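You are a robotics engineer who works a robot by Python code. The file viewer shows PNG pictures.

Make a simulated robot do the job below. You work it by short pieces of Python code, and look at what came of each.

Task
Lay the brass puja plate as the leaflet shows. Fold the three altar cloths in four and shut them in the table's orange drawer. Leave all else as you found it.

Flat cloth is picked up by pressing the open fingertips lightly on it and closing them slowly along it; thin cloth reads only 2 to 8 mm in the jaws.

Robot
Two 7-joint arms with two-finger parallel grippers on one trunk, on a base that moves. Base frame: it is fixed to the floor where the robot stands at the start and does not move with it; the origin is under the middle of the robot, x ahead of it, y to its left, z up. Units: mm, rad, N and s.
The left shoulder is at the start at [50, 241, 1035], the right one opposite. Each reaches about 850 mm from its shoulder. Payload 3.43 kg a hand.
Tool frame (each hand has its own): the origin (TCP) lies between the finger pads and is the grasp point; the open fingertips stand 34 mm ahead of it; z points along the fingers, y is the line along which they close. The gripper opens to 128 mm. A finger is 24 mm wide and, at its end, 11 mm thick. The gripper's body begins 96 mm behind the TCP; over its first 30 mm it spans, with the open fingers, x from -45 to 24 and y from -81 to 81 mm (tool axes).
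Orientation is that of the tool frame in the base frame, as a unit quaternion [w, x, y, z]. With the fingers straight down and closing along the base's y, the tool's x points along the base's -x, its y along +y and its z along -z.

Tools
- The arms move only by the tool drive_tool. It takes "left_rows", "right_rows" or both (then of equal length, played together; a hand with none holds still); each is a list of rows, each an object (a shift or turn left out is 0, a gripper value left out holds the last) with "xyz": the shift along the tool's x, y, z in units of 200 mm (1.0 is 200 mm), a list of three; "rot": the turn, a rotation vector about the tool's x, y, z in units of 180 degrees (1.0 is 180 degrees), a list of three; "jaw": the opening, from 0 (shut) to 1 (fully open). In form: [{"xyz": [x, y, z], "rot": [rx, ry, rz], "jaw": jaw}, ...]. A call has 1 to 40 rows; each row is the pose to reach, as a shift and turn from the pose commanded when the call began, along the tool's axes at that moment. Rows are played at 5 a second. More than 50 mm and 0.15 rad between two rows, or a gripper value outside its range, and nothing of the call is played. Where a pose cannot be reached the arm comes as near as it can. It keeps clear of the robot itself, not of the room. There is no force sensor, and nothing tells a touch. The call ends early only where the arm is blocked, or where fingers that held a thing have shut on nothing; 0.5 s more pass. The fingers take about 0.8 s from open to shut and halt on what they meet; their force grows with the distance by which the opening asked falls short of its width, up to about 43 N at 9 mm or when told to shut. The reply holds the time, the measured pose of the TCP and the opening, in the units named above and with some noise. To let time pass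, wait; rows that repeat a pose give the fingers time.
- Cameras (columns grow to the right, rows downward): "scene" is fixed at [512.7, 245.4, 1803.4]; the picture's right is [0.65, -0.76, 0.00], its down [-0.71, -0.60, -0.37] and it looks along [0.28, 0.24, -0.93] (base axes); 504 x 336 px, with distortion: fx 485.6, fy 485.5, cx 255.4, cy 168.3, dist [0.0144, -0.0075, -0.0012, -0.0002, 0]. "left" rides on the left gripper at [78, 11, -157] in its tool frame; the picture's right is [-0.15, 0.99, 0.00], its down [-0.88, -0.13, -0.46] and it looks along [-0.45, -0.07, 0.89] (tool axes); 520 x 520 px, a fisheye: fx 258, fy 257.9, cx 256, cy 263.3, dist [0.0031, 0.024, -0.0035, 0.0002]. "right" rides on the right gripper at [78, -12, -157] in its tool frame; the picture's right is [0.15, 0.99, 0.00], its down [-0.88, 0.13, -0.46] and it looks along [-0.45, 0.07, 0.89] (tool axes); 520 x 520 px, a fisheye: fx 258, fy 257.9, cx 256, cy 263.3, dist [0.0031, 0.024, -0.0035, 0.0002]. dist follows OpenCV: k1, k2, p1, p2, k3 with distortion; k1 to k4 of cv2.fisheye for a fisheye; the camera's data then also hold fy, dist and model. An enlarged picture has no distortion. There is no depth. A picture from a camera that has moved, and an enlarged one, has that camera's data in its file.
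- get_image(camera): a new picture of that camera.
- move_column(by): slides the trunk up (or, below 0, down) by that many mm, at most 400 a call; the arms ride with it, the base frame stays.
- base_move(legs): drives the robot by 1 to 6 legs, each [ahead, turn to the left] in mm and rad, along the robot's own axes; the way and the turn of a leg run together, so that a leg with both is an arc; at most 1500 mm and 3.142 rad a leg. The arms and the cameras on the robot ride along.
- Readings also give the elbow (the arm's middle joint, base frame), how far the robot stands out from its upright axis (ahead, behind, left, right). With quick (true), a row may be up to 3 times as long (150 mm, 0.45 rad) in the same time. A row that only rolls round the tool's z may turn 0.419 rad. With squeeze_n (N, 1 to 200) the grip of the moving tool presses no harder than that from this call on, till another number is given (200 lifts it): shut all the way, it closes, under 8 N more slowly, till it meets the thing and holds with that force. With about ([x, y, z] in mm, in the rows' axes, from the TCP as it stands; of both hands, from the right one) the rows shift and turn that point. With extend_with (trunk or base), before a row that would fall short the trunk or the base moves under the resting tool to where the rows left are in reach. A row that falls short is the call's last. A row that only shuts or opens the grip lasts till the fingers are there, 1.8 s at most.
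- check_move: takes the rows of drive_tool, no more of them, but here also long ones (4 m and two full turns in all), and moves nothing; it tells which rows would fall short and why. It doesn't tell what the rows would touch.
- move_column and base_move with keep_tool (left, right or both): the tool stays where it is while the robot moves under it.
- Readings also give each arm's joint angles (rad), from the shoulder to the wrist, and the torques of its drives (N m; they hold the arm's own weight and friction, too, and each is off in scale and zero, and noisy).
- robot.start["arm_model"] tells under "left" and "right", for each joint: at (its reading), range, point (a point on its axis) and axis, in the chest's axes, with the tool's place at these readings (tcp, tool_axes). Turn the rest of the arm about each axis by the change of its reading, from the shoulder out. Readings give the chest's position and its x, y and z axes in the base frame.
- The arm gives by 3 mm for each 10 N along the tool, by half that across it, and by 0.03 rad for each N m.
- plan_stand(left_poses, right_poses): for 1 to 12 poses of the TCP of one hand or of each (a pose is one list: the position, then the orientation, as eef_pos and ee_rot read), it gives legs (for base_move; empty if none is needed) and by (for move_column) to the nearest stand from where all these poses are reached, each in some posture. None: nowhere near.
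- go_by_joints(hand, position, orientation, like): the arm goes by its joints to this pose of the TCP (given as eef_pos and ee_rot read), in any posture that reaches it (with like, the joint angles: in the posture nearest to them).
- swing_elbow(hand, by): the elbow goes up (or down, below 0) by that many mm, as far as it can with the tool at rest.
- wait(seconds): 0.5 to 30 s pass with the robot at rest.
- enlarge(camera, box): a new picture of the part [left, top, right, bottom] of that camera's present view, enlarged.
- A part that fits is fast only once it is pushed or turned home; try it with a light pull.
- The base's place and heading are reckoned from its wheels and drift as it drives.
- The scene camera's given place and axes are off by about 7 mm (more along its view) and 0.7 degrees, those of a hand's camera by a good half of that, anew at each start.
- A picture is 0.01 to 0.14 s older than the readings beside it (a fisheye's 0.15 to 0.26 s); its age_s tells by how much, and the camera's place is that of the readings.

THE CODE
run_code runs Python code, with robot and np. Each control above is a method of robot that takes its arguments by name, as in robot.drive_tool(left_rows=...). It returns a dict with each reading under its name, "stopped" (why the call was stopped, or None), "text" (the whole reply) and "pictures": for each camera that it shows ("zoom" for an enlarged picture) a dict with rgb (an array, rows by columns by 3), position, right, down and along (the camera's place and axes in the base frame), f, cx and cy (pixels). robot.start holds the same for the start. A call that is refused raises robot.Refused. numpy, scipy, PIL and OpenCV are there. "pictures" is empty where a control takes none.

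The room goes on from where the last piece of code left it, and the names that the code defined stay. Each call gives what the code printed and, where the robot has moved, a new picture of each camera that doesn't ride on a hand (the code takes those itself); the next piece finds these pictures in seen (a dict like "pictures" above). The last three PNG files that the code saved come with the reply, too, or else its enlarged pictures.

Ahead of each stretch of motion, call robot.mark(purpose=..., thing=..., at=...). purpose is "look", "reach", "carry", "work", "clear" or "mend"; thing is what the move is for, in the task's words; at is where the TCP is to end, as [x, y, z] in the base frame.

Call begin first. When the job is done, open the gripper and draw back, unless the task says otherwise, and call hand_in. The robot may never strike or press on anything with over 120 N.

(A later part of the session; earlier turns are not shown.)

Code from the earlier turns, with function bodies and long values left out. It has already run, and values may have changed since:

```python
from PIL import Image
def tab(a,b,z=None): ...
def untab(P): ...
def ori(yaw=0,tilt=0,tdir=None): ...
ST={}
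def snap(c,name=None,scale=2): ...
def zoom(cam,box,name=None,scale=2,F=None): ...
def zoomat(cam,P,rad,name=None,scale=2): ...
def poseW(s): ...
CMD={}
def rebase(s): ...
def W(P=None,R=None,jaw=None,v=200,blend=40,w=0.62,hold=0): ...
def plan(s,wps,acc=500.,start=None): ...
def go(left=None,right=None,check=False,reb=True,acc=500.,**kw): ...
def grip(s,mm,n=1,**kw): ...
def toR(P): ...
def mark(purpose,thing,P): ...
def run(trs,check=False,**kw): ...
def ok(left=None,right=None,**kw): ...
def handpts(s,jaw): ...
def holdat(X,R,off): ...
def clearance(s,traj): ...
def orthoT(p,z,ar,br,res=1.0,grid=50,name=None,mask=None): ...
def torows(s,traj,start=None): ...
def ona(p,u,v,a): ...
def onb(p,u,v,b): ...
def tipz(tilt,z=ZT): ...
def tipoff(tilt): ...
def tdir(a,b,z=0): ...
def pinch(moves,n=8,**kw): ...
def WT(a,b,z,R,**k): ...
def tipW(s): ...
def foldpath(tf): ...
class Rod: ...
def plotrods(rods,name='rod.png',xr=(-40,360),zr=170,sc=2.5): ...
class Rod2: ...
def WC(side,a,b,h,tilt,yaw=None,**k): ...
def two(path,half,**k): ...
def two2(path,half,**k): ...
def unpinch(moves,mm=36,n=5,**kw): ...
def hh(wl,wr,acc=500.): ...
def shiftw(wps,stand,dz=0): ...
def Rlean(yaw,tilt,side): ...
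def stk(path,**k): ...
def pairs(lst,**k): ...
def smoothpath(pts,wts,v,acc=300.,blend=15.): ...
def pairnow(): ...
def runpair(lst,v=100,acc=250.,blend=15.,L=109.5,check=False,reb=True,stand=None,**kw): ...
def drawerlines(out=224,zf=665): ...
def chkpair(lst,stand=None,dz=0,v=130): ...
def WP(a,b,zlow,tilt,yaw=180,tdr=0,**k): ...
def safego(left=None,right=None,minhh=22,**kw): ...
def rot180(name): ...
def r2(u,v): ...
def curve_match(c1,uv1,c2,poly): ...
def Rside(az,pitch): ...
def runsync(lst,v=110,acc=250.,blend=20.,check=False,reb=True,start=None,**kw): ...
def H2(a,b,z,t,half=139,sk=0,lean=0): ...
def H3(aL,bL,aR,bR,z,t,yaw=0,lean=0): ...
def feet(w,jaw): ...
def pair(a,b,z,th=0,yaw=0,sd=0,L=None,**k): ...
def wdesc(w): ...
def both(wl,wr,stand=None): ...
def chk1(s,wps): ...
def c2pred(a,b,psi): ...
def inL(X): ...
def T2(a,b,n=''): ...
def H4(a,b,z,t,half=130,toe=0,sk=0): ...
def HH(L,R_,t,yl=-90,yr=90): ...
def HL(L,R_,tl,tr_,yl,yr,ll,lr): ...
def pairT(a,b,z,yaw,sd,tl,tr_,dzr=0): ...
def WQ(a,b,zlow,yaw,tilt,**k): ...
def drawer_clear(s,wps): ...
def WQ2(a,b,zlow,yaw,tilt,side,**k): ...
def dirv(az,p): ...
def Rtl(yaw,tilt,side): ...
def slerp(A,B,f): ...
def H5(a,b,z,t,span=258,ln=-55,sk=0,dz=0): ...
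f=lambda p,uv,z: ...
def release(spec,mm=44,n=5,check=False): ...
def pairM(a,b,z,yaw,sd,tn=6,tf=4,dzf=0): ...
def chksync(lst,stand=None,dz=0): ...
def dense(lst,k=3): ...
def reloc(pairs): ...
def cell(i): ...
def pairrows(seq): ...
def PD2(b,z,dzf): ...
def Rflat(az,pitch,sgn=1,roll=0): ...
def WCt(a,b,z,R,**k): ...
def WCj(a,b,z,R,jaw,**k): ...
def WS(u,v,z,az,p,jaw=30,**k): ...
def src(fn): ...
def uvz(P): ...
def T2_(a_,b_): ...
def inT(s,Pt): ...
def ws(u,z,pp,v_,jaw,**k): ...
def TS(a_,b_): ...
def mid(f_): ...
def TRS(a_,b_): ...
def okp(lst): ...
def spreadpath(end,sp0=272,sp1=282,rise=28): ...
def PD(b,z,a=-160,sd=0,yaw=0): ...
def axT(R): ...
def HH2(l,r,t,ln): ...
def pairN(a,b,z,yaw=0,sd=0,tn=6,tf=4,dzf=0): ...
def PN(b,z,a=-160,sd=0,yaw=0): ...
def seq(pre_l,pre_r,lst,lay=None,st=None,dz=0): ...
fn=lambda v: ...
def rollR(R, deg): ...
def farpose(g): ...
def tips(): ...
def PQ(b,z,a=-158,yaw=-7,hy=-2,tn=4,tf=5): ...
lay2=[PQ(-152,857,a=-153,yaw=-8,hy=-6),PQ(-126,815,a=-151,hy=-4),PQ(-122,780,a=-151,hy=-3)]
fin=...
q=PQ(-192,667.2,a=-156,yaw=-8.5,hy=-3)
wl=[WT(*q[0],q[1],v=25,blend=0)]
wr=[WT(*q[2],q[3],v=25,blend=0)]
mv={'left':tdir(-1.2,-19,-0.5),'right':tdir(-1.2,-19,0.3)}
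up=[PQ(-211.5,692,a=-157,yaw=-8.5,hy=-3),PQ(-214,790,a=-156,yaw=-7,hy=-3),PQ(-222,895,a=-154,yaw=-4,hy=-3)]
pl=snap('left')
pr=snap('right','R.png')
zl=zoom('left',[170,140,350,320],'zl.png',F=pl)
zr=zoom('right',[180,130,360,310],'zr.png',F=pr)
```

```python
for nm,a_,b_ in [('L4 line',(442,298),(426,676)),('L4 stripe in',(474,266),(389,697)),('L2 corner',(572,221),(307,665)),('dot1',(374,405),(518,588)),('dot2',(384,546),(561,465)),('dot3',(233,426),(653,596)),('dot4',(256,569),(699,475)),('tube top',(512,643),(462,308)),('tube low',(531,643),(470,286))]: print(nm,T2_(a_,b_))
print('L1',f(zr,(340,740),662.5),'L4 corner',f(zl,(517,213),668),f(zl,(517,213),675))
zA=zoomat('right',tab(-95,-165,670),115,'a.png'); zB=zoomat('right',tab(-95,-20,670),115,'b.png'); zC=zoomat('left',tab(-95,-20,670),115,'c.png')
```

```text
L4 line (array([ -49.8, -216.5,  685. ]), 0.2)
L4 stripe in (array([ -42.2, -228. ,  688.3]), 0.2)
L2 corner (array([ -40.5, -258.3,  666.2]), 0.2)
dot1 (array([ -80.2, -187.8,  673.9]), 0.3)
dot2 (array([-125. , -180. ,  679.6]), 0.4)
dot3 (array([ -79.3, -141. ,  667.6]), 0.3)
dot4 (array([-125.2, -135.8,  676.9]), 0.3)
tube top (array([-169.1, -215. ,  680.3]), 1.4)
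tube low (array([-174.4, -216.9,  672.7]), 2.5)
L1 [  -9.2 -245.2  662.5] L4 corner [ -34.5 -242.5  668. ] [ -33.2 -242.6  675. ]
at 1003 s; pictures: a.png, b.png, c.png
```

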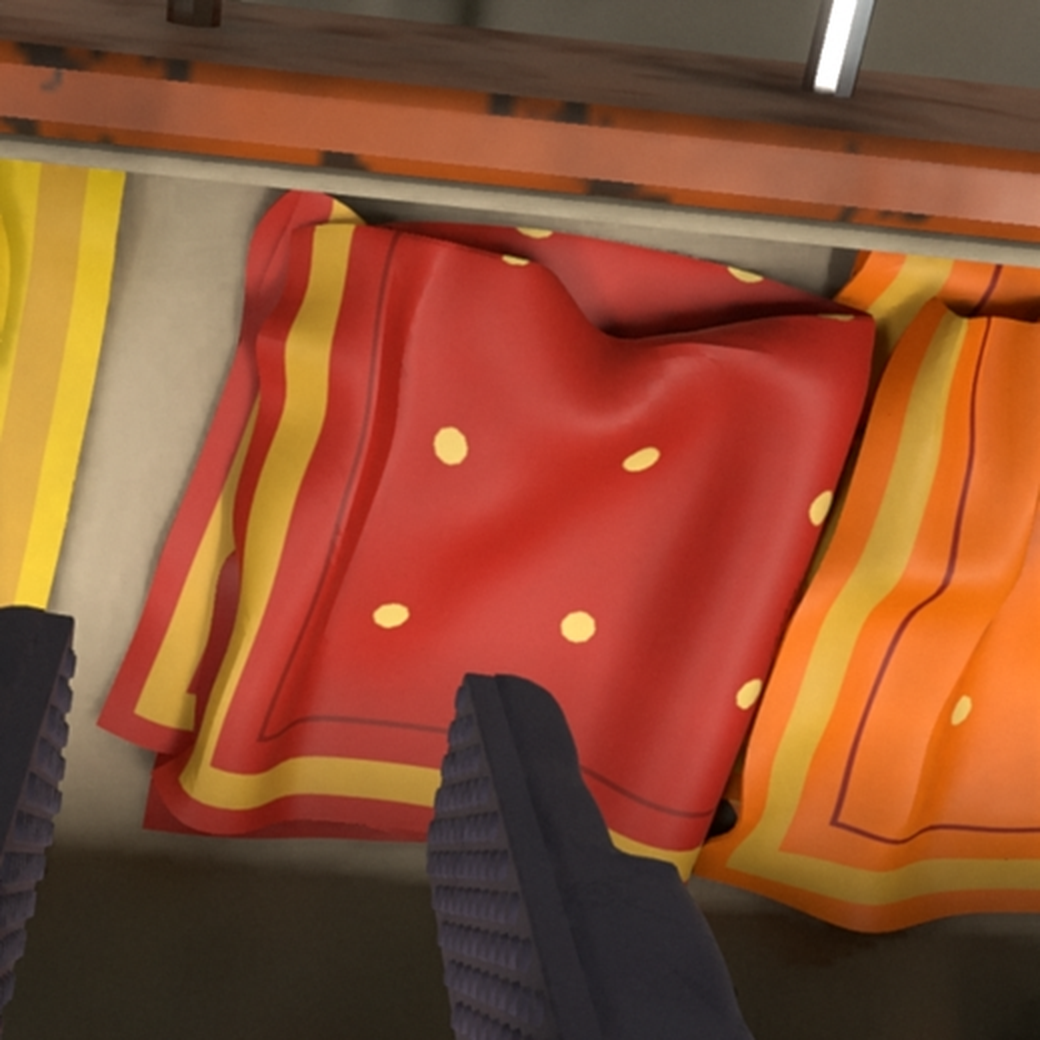

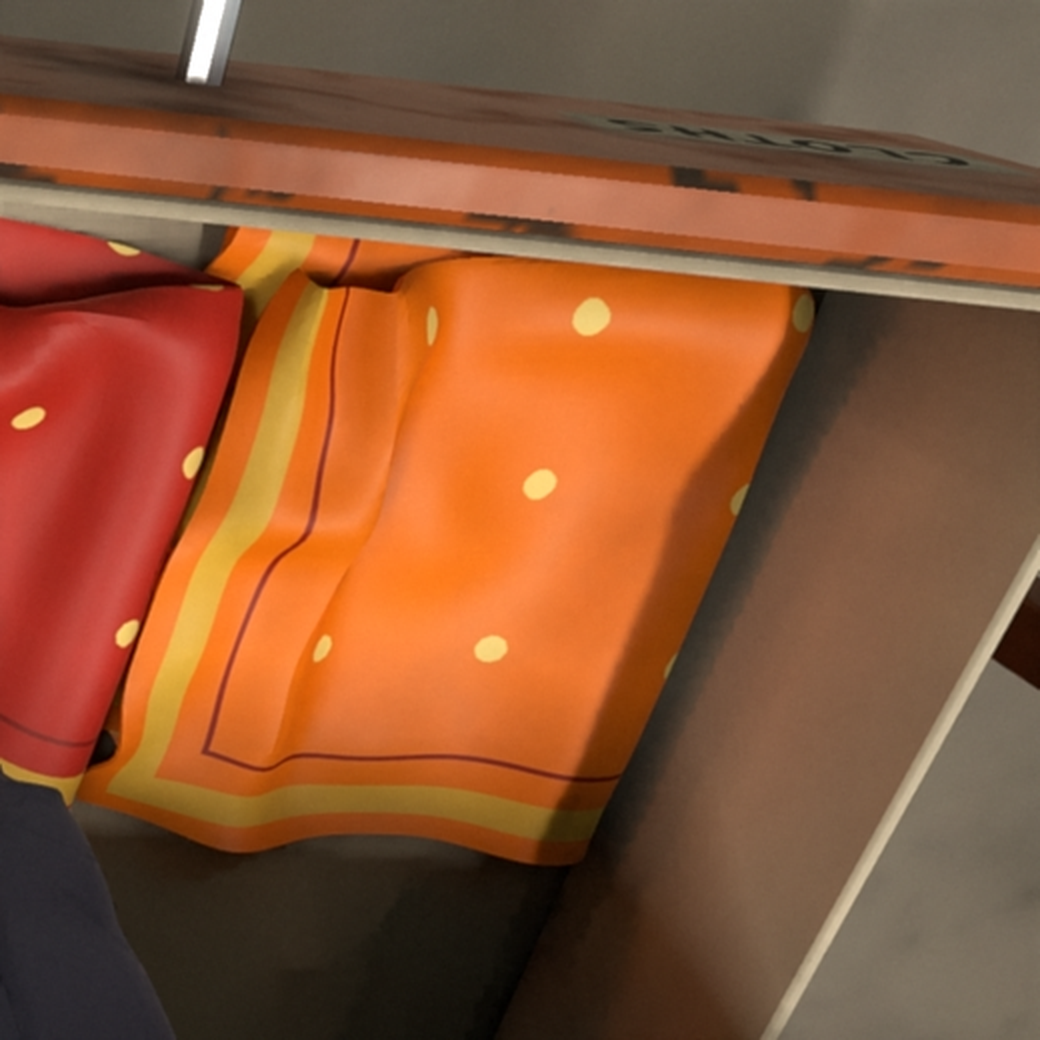

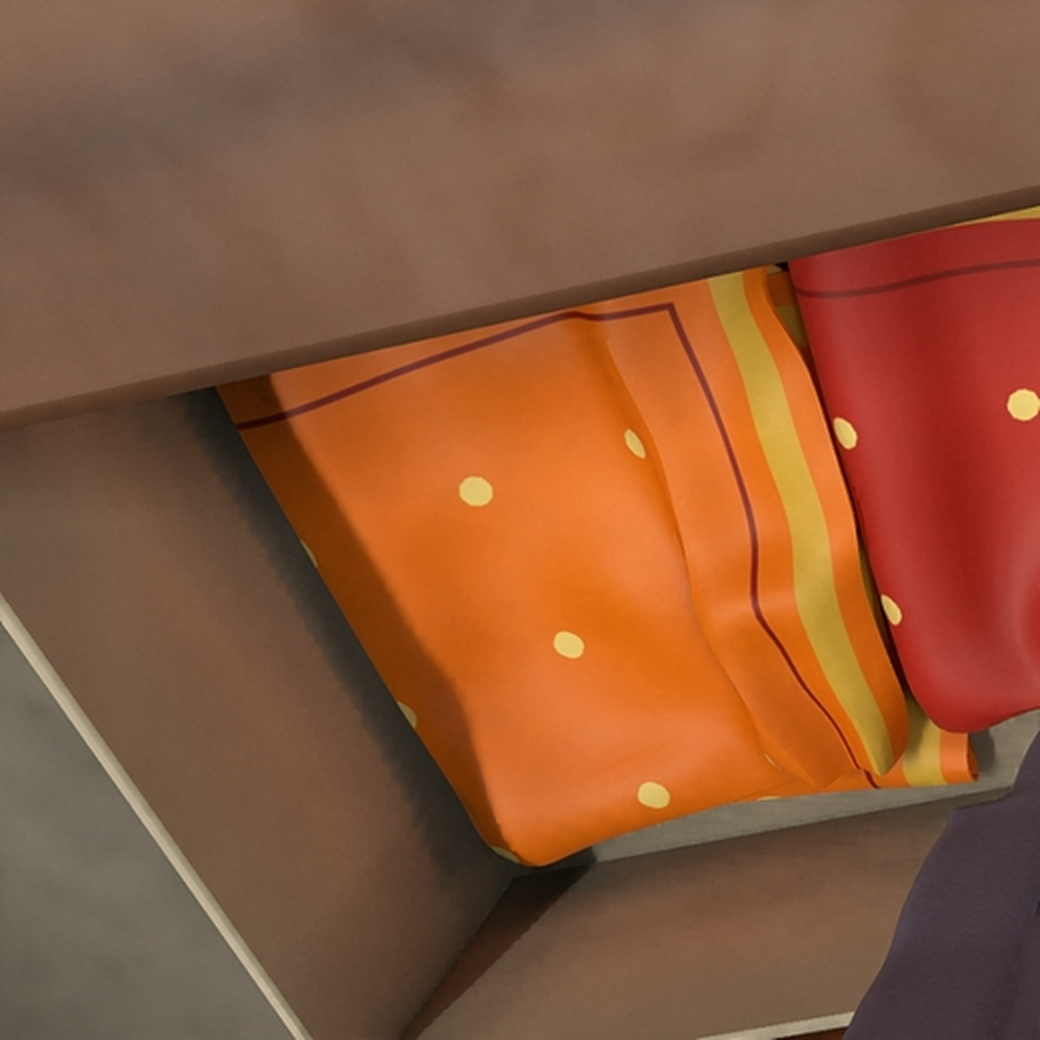

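```python
print([f(zr,uv,709.5).tolist() for uv in [(430,9),(600,25),(800,48)]])
print([f(zr,uv,709.5).tolist() for uv in [(377,100),(845,150)]])
o=np.array([0,0,24.]); AB=-245
for s,yw in (('right',90),('right',-90),('left',-90)):
  for tl in (10,4):
    for b_ in (-165,-187,-210):
        Rd=ori(yw,tl,0); Rc=ori(yw,10,0); ax=Rd[:,2]; G=holdat(tab(AB,b_,709.5),Rd,o); E=holdat(tab(-31,b_,709.5),Rc,o)
        ws=[W(G-90*ax,Rd),W(G,Rd),W((G+E)/2,Rc),W(E,Rc),W(E-50*Rc[:,2],Rc)]
        other='left' if s=='right' else 'right'
        wo=WT(-60,60,930,ori(190,0,0)) if other=='left' else WT(-190,-520,930,ori(0,4,0))
        wm=WT(-200,-225,870,ori(yw/2 if s=='right' else 225,4,0))
        rebase('left'); rebase('right')
        t=robot.check_move(**{s+'_rows':torows(s,[(CMD[s][0],CMD[s][1],0)]+[(w['P'],w['R'],0) for w in [wm]+ws]),other+'_rows':torows(other,[(wo['P'],wo['R'],0)]*7)})['text']
        print(s,yw,tl,b_,t[:140].replace('\n',' | '))
```

```text
[[-244.2, -232.1, 709.5], [-244.6, -189.8, 709.5], [-244.3, -139.6, 709.5]]
[[-223.1, -243.7, 709.5], [-222.9, -122.7, 709.5]]
right 90 10 -165 right hand would fall short: row 3, 6, 7 (row 3: the arm would meet the robot's body; short by 9.0 mm and 0.052 rad; no clear posture reache
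right 90 10 -187 right hand would fall short: row 6, 7 (row 6: joint 7 at its end (1 is at the shoulder); short by 16.0 mm and 0.0 rad; no clear posture reac
right 90 10 -210 right hand would fall short: row 6 (row 6: joint 7 at its end (1 is at the shoulder); short by 3.0 mm and 0.0 rad; no clear posture reaches 
right 90 4 -165 right hand would fall short: row 6, 7 (row 6: joint 7 at its end (1 is at the shoulder); short by 28.0 mm and 0.0 rad; no clear posture reac
right 90 4 -187 right hand would fall short: row 6, 7 (row 6: joint 7 at its end (1 is at the shoulder); short by 14.0 mm and 0.0 rad; no clear posture reac
right 90 4 -210 right hand would fall short: row 6 (row 6: joint 7 at its end (1 is at the shoulder); short by 3.0 mm and 0.0 rad; no clear posture reaches 
right -90 10 -165 every row is in reach
right -90 10 -187 every row is in reach
right -90 10 -210 every row is in reach
right -90 4 -165 every row is in reach
right -90 4 -187 every row is in reach
right -90 4 -210 every row is in reach
left -90 10 -165 right hand would fall short: row 1, 2, 3, 4, 5, 6, 7 (row 1: joint 4 at its end (1 is at the shoulder); short by 77.0 mm and 0.0 rad; the la
left -90 10 -187 right hand would fall short: row 1, 2, 3, 4, 5, 6, 7 (row 1: joint 4 at its end (1 is at the shoulder); short by 77.0 mm and 0.0 rad; the la
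left -90 10 -210 right hand would fall short: row 1, 2, 3, 4, 5, 6, 7 (row 1: joint 4 at its end (1 is at the shoulder); short by 77.0 mm and 0.0 rad; the la
left -90 4 -165 right hand would fall short: row 1, 2, 3, 4, 5, 6, 7 (row 1: joint 4 at its end (1 is at the shoulder); short by 77.0 mm and 0.0 rad; the la
left -90 4 -187 right hand would fall short: row 1, 2, 3, 4, 5, 6, 7 (row 1: joint 4 at its end (1 is at the shoulder); short by 77.0 mm and 0.0 rad; the la
left -90 4 -210 right hand would fall short: row 1, 2, 3, 4, 5, 6, 7 (row 1: joint 4 at its end (1 is at the shoulder); short by 77.0 mm and 0.0 rad; the la
at 1003 s; pictures: scene
```

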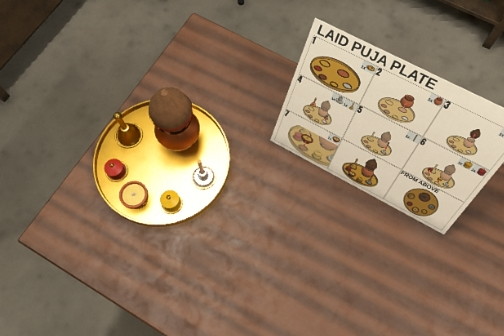

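```python
Rd=ori(-90,10,0); ax=Rd[:,2]; BB=-187; G=holdat(tab(-244.5,BB,709.5),Rd,o); E=holdat(tab(-32,BB,709.5),Rd,o)
wl=[WT(-45,-130,915,ori(180,-4,0),v=220),WT(-60,60,930,ori(195,0,0),jaw=80,v=200)]
wr=[WT(-190,-232,888,ori(-10,5,0),v=110),WT(-246,-205,845,ori(-70,8,0),jaw=25,v=130,w=0.7),W(G-70*ax,Rd,v=130,blend=20),W(G,Rd,v=100)]
print(hh(wl,wr))
rebase('left'); rebase('right')
print(clearance('left',plan('left',wl)),clearance('right',plan('right',wr+[W(E,Rd),W(E-60*ax,Rd)])))
def dclear(s,wps):
    tr=plan(s,wps); best=1e9
    for P,R,j in tr:
        X=P+handpts(s,j)@R.T; T=np.array([untab(x) for x in X[::3]])
        d=np.linalg.norm(np.clip(np.maximum([-210,-432,640]-T,T-[-188,68,766]),0,None),axis=1).min(); best=min(best,d)
    return round(best,1)
print('panel',dclear('right',wr),drawer_clear('right',[WT(-100,-187,900,Rd,jaw=25),W(E-90*ax,Rd),W(E,Rd)])['top'])
print(ok(left=wl,right=wr)); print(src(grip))
```

```text
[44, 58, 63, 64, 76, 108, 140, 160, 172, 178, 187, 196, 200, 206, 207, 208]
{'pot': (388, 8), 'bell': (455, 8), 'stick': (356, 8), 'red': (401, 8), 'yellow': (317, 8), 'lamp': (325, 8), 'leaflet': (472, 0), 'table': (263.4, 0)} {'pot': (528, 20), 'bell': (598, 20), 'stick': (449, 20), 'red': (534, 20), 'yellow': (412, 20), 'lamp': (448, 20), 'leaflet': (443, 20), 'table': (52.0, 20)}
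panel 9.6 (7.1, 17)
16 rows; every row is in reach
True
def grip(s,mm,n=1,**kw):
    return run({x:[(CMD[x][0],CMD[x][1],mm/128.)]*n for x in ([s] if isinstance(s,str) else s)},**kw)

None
at 1003 s; pictures: scene
```

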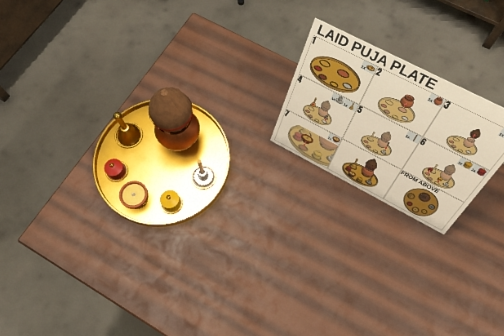

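```python
mark('reach','orange drawer',G)
r=safego(left=wl,right=wr,minhh=30)
zr=zoom('right',[170,140,350,320],'zr.png'); zl=zoomat('left',tab(-240,-187,730),110,'zl.png')
```

```text
16 rows; every row is in reach
t 1007.7 16 rows
left tab [-61.5  59.8 963.9] err [1.5 0.5 0.1] rot err 0.0056 open 80.6 q [1.7, 0.9, -1.7, 1.53, 1.66, -1.54, -2.49] elb [-334.  156. 1207.]
right tab [-248.7 -186.5  733.5] err [ 0.1 -0.5 -0.4] rot err 0.0055 open 24.7 q [1.08, -0.21, -1.9, 1.56, -2.21, 1.46, 0.6] elb [-136. -443. 1035.]
at 1008 s; pictures: scene, zr.png, zl.png
```

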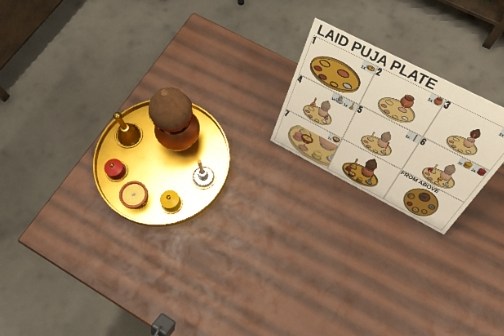

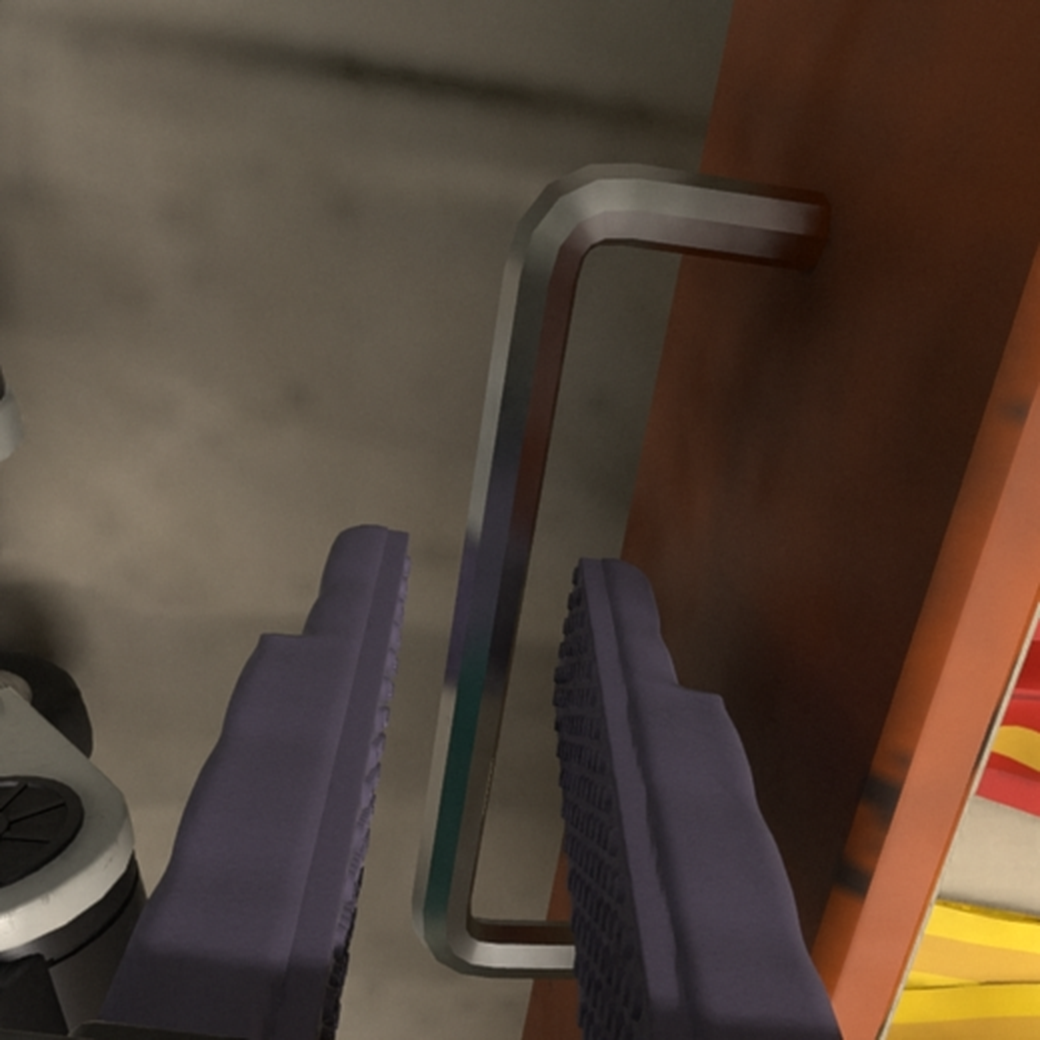

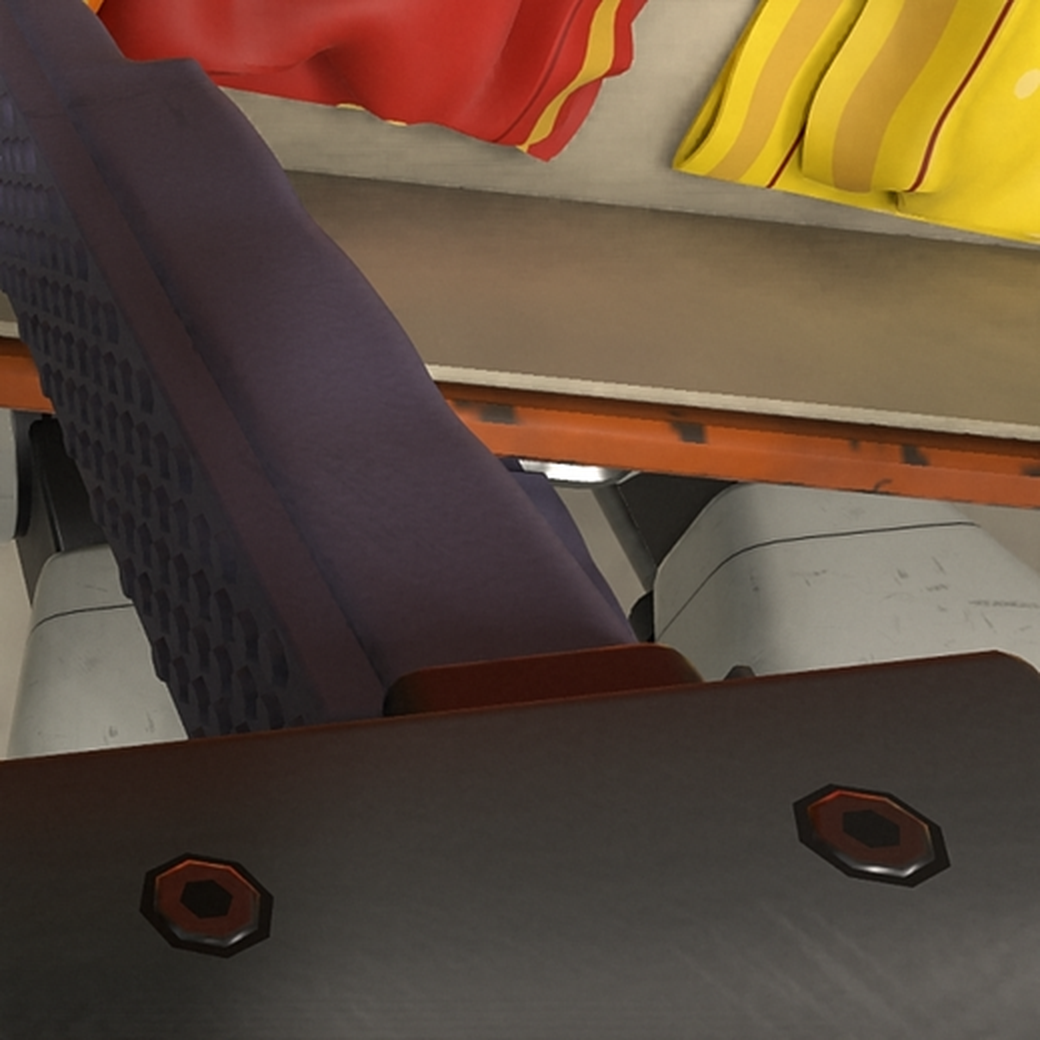

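```python
mark('work','orange drawer',E)
grip('right',0,squeeze_n=35)
print(ST['right_opening'],ST['right_joint torques'])
if 5<ST['right_opening']<14:
    E1_=holdat(tab(-48,BB,709.5),Rd,o); E=holdat(tab(-31,BB,709.5),Rd,o)
    r=go(right=[W(E1_,Rd,v=100,blend=5),W(E,Rd,v=25,blend=0)],reb=False,acc=200.)
    print(ST['right_joint torques']); P,R=poseW('right'); print(untab(P+R@o))
    zr=zoom('right',[170,140,350,320],'zr.png'); pl=snap('left','l.png'); pr=snap('right','r.png')
```

```text
t 1008.9 1 rows
right tab [-247.6 -186.6  733.7] err [-1.  -0.6 -0.6] rot err 0.006 open 9.8 q [1.08, -0.21, -1.9, 1.56, -2.21, 1.46, 0.59] elb [-135. -443. 1035.]
9.8 [9.27, -4.07, 5.48, 2.75, 0.1, -0.03, 0.32]
t 1012.1 14 rows
right tab [ -36.6 -187.5  733.8] err [ 1.3  0.8 -0.7] rot err 0.0125 open 9.6 q [1.19, -0.1, -1.78, 1.08, -2.01, 1.25, -0.03] elb [-106. -470. 1065.]
[14.78, -1.89, 5.21, 0.88, -0.85, -1.11, 0.44]
[ -32.62396701 -187.51008096  710.12555626]
at 1012 s; pictures: scene, zr.png, l.png, r.png
```

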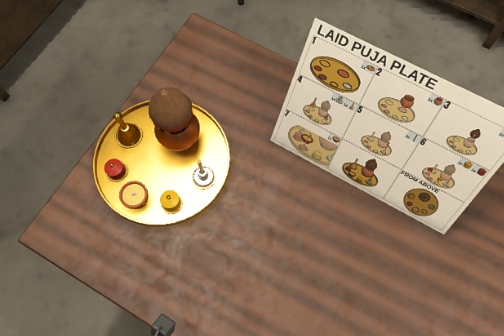

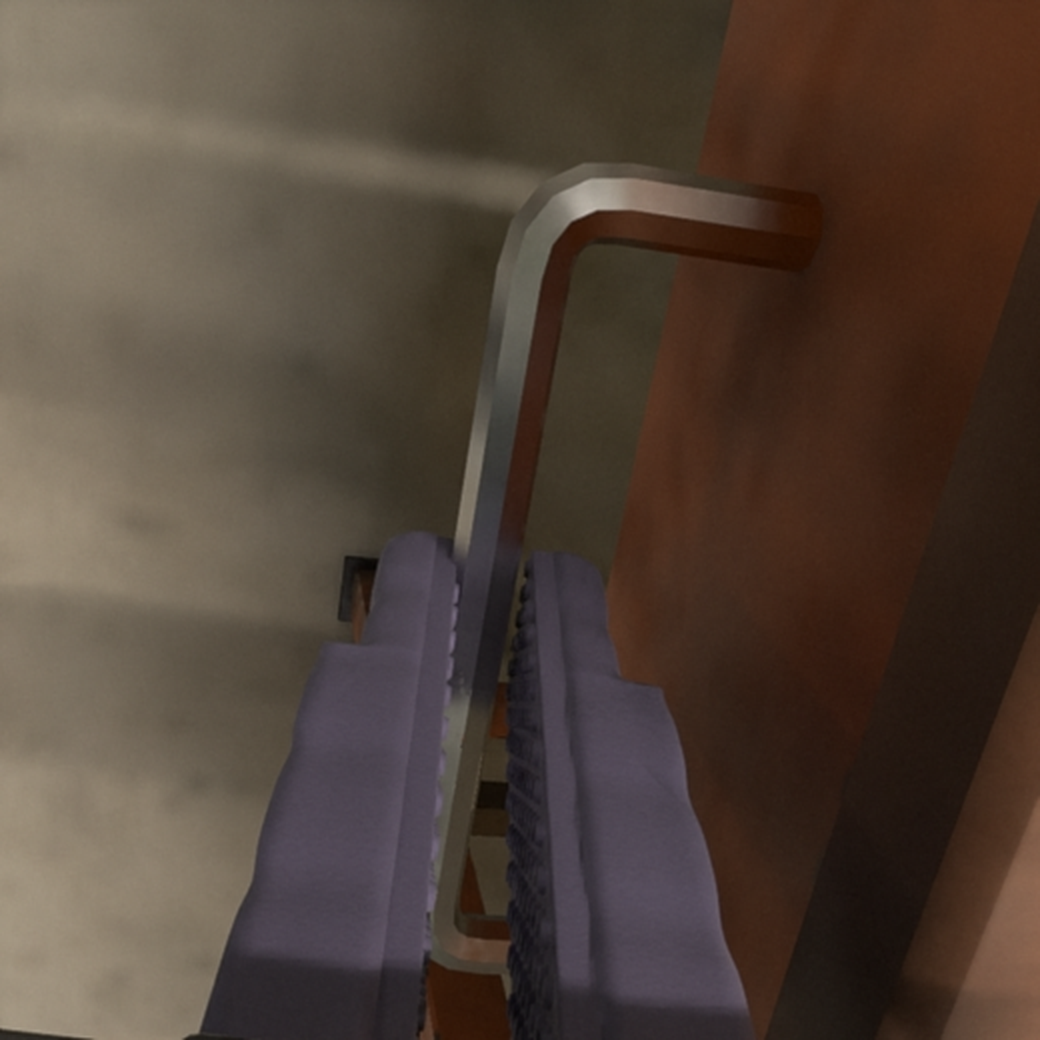

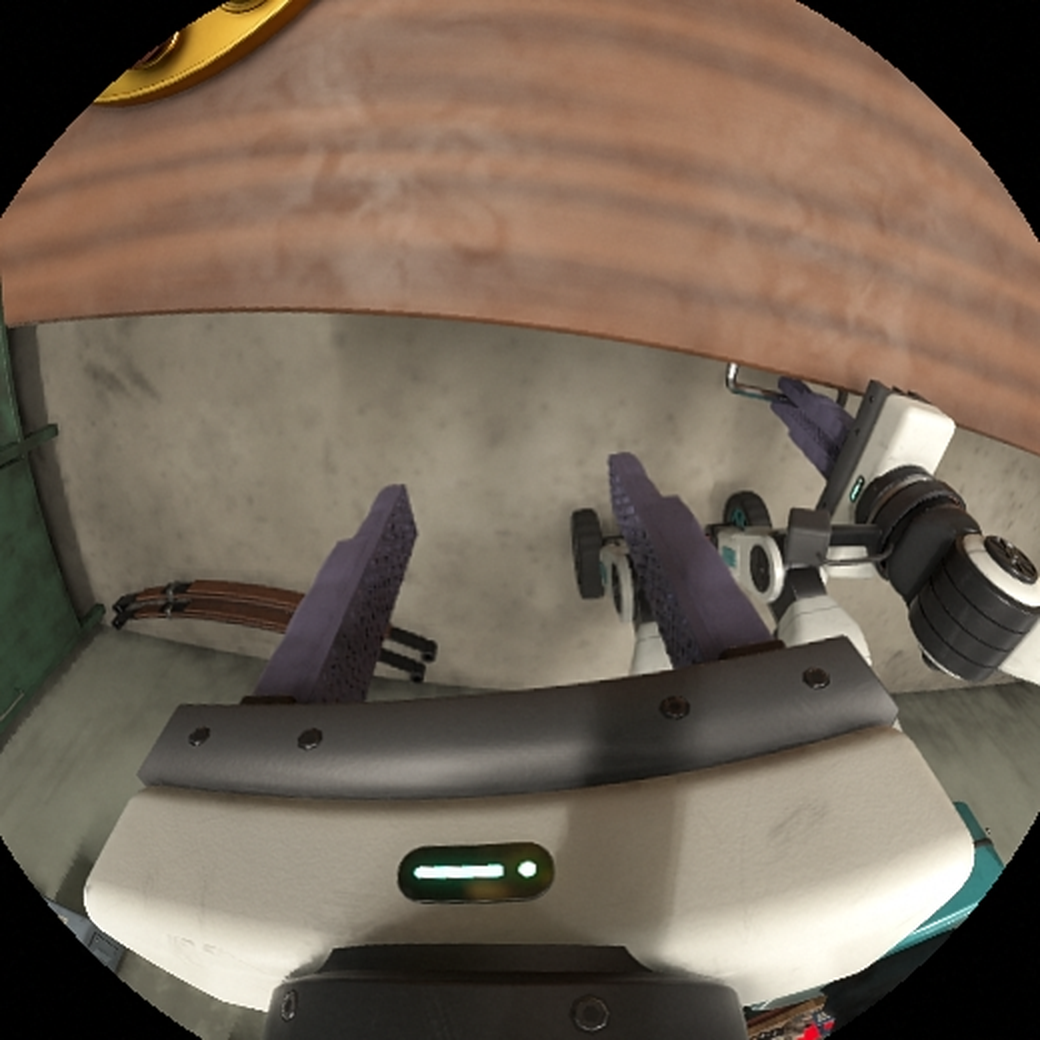

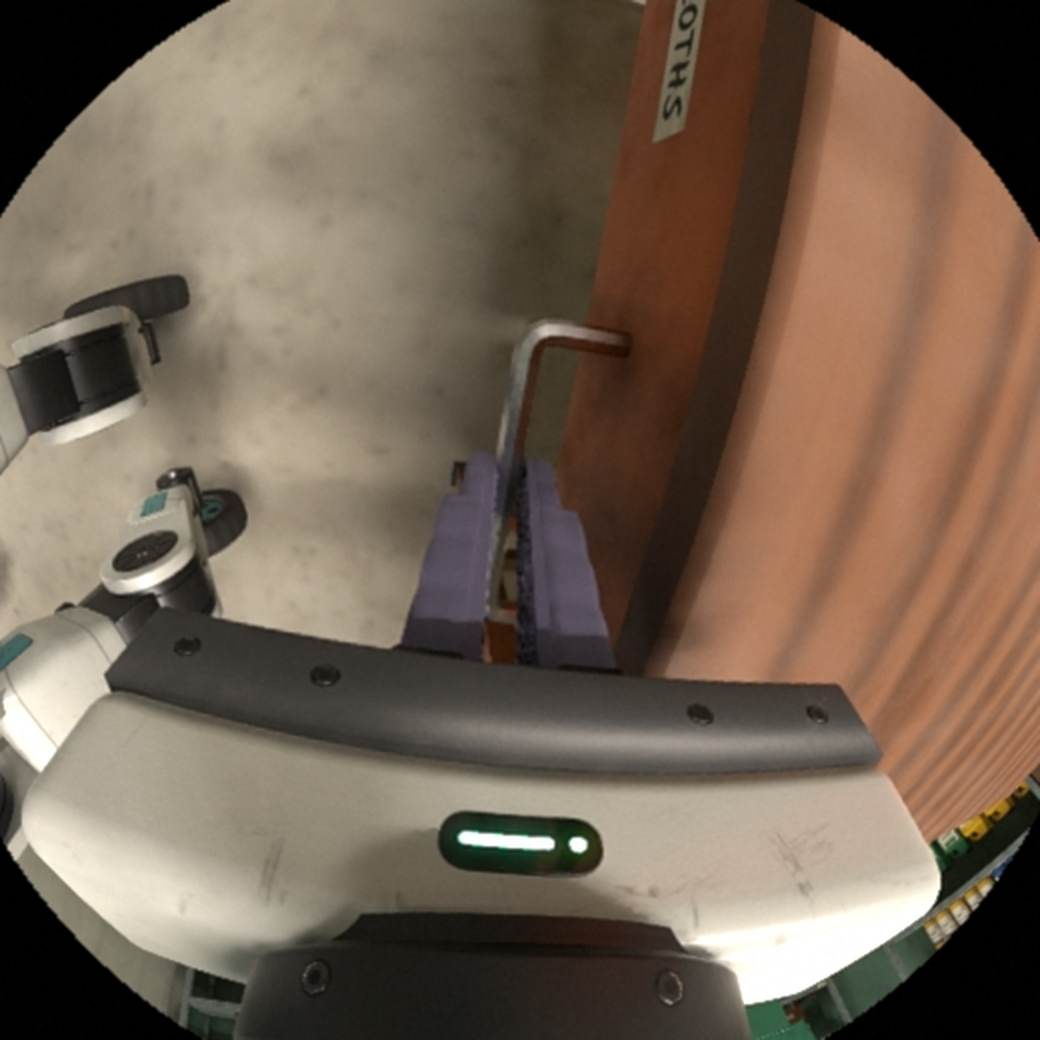

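```python
E2=holdat(tab(-28,BB,709.5),Rd,o)
mark('work','orange drawer',E2)
r=go(right=[W(E2,Rd,v=15,blend=0)],reb=False,acc=100.)
print(ST['right_joint torques']); P,R=poseW('right'); print(untab(P+R@o))
```

```text
t 1012.4 1 rows
right tab [ -34.7 -187.5  733.8] err [ 2.4  1.  -0.7] rot err 0.0148 open 9.6 q [1.19, -0.1, -1.78, 1.07, -2.01, 1.24, -0.04] elb [-106. -470. 1065.]
[14.9, -1.66, 5.25, 0.51, -1.33, -1.55, 0.44]
[ -30.86575257 -187.4950664   710.11458146]
at 1012 s; pictures: scene
```

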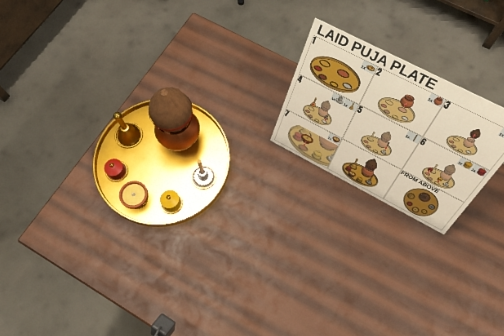

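```python
zr0=zr; zr=zoom('right',[170,140,350,320],'zr.png')
a=orthoT(zr0,709.5,(-60,40),(-270,-170),0.2,10); b=orthoT(zr,709.5,(-60,40),(-270,-170),0.2,10)
a2=orthoT(zr0,765,(-60,40),(-270,-170),0.2,10); b2=orthoT(zr,765,(-60,40),(-270,-170),0.2,10)
Image.fromarray(np.vstack([np.hstack([a,b]),np.hstack([a2,b2])])).save('o.png')
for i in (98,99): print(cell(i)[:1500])
```

```text
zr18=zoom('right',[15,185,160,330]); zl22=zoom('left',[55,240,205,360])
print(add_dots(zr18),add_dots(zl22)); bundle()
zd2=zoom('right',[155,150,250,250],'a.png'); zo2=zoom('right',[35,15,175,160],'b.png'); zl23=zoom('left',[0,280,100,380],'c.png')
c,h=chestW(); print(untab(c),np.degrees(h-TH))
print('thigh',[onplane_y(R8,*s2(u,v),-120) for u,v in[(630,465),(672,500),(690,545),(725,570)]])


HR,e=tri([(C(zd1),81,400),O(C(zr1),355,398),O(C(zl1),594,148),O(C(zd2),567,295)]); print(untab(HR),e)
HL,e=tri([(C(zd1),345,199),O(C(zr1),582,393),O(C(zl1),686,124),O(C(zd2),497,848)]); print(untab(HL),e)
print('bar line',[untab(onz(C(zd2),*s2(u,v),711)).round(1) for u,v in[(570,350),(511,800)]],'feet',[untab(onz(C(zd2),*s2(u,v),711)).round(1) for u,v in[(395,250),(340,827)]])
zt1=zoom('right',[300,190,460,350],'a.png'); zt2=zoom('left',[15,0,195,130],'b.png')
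at 1012 s; pictures: zr.png, o.png
```

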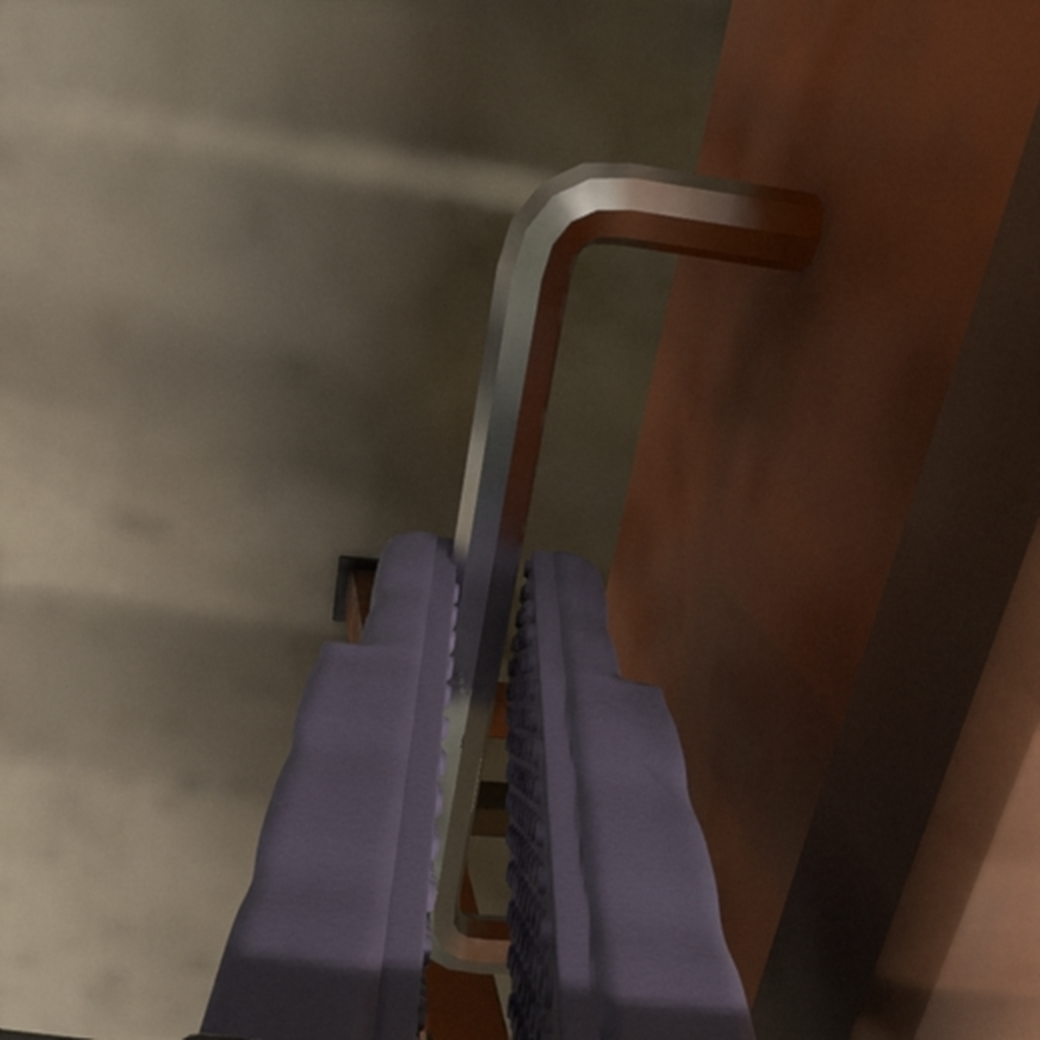

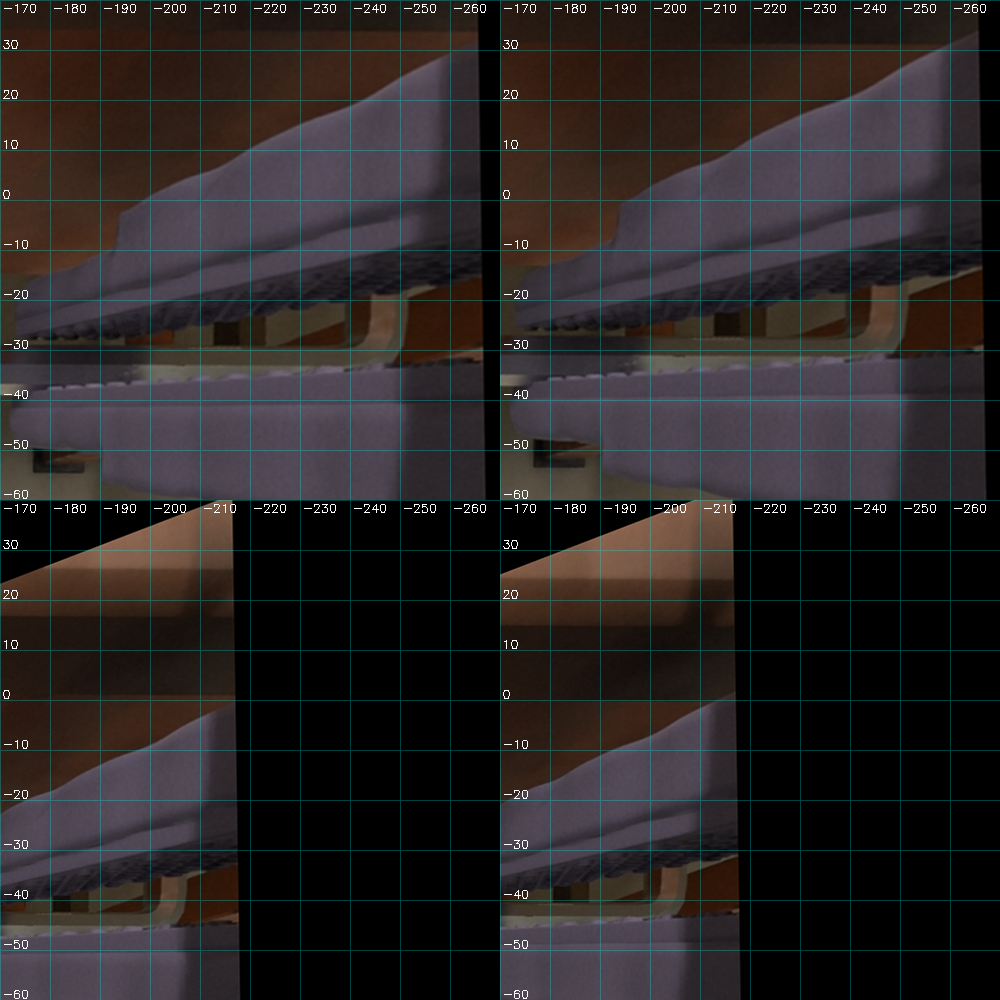

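```python
E2=holdat(tab(-24,BB,709.5),Rd,o)
mark('work','orange drawer',E2)
r=go(right=[W(E2,Rd,v=12,blend=0)],reb=False,acc=100.)
print(ST['right_joint torques']); P,R=poseW('right'); print(untab(P+R@o))
zr=zoom('right',[170,140,350,320],'zr.png')
```

```text
t 1013.0 2 rows
right tab [ -34.6 -187.6  733.8] err [ 6.3  1.6 -0.7] rot err 0.0161 open 9.6 q [1.19, -0.1, -1.78, 1.06, -2.0, 1.24, -0.04] elb [-107. -469. 1065.]
[17.44, 0.27, 5.67, -2.27, -2.53, -1.46, 0.26]
[ -30.80286653 -187.54215192  710.10871025]
at 1013 s; pictures: scene, zr.png
```

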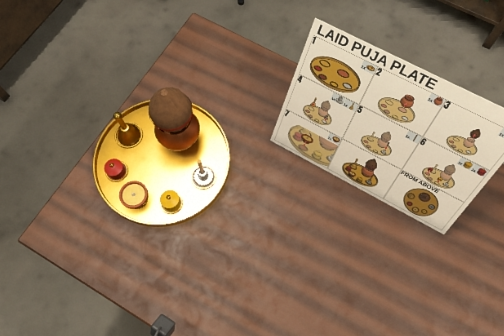

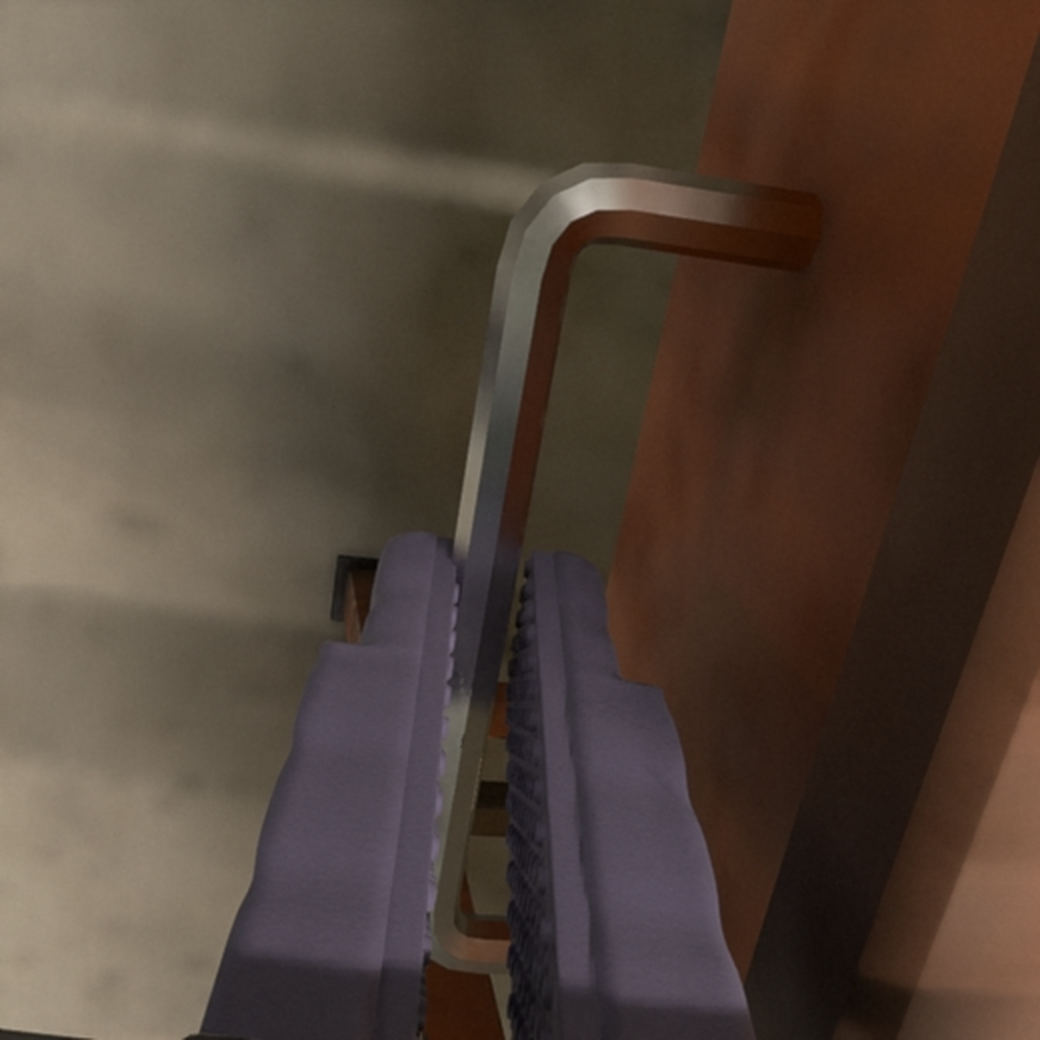

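```python
E=holdat(tab(-31,BB,709.7),Rd,o)
endR=WT(-150,-300,900,ori(-45,5,0),jaw=90,v=180)
mark('clear','orange drawer',endR['P'])
rows=[(E,Rd,0.),(E,Rd,22/128.),(E,Rd,22/128.)]
tr=plan('right',[W(E-42*ax,Rd,jaw=22,v=110,blend=15),WT(-95,-215,815,ori(-80,9,0),jaw=30,v=170),endR],start=(E,Rd))
tr=[(P,R,max(j,22/128.)) for P,R,j in tr]
chk=run({'right':rows+tr},check=True)
T=np.array([min(np.linalg.norm(np.clip(np.maximum([-6,-500,765]-np.array([untab(x) for x in (P+handpts('right',j)@R.T)[::3]]),np.array([untab(x) for x in (P+handpts('right',j)@R.T)[::3]])-[600,500,800]),0,None),axis=1)) for P,R,j in tr]); print(T.round(1))
if 'short' not in chk['text'] and T.min()>4:
    r=run({'right':rows+tr})
    pr=snap('right','r.png'); z1=zoomat('right',tab(-15,-187,720),120,'z1.png'); zs=zoomat('scene',tab(308,336,830),190,'zs.png')
```

```text
14 rows; every row is in reach
[  7.8  12.3  23.7  42.3  60.9  80.3  95.1 109.5 125.  139.7 146.6]
t 1016.5 14 rows
right tab [-152.4 -300.2  933.8] err [-0.5  0.1  0.1] rot err 0.0074 open 90.0 q [1.55, 0.3, -1.6, 2.06, -1.69, 1.58, -0.36] elb [ -59. -584. 1176.]
at 1016 s; pictures: scene, r.png, z1.png, zs.png
```

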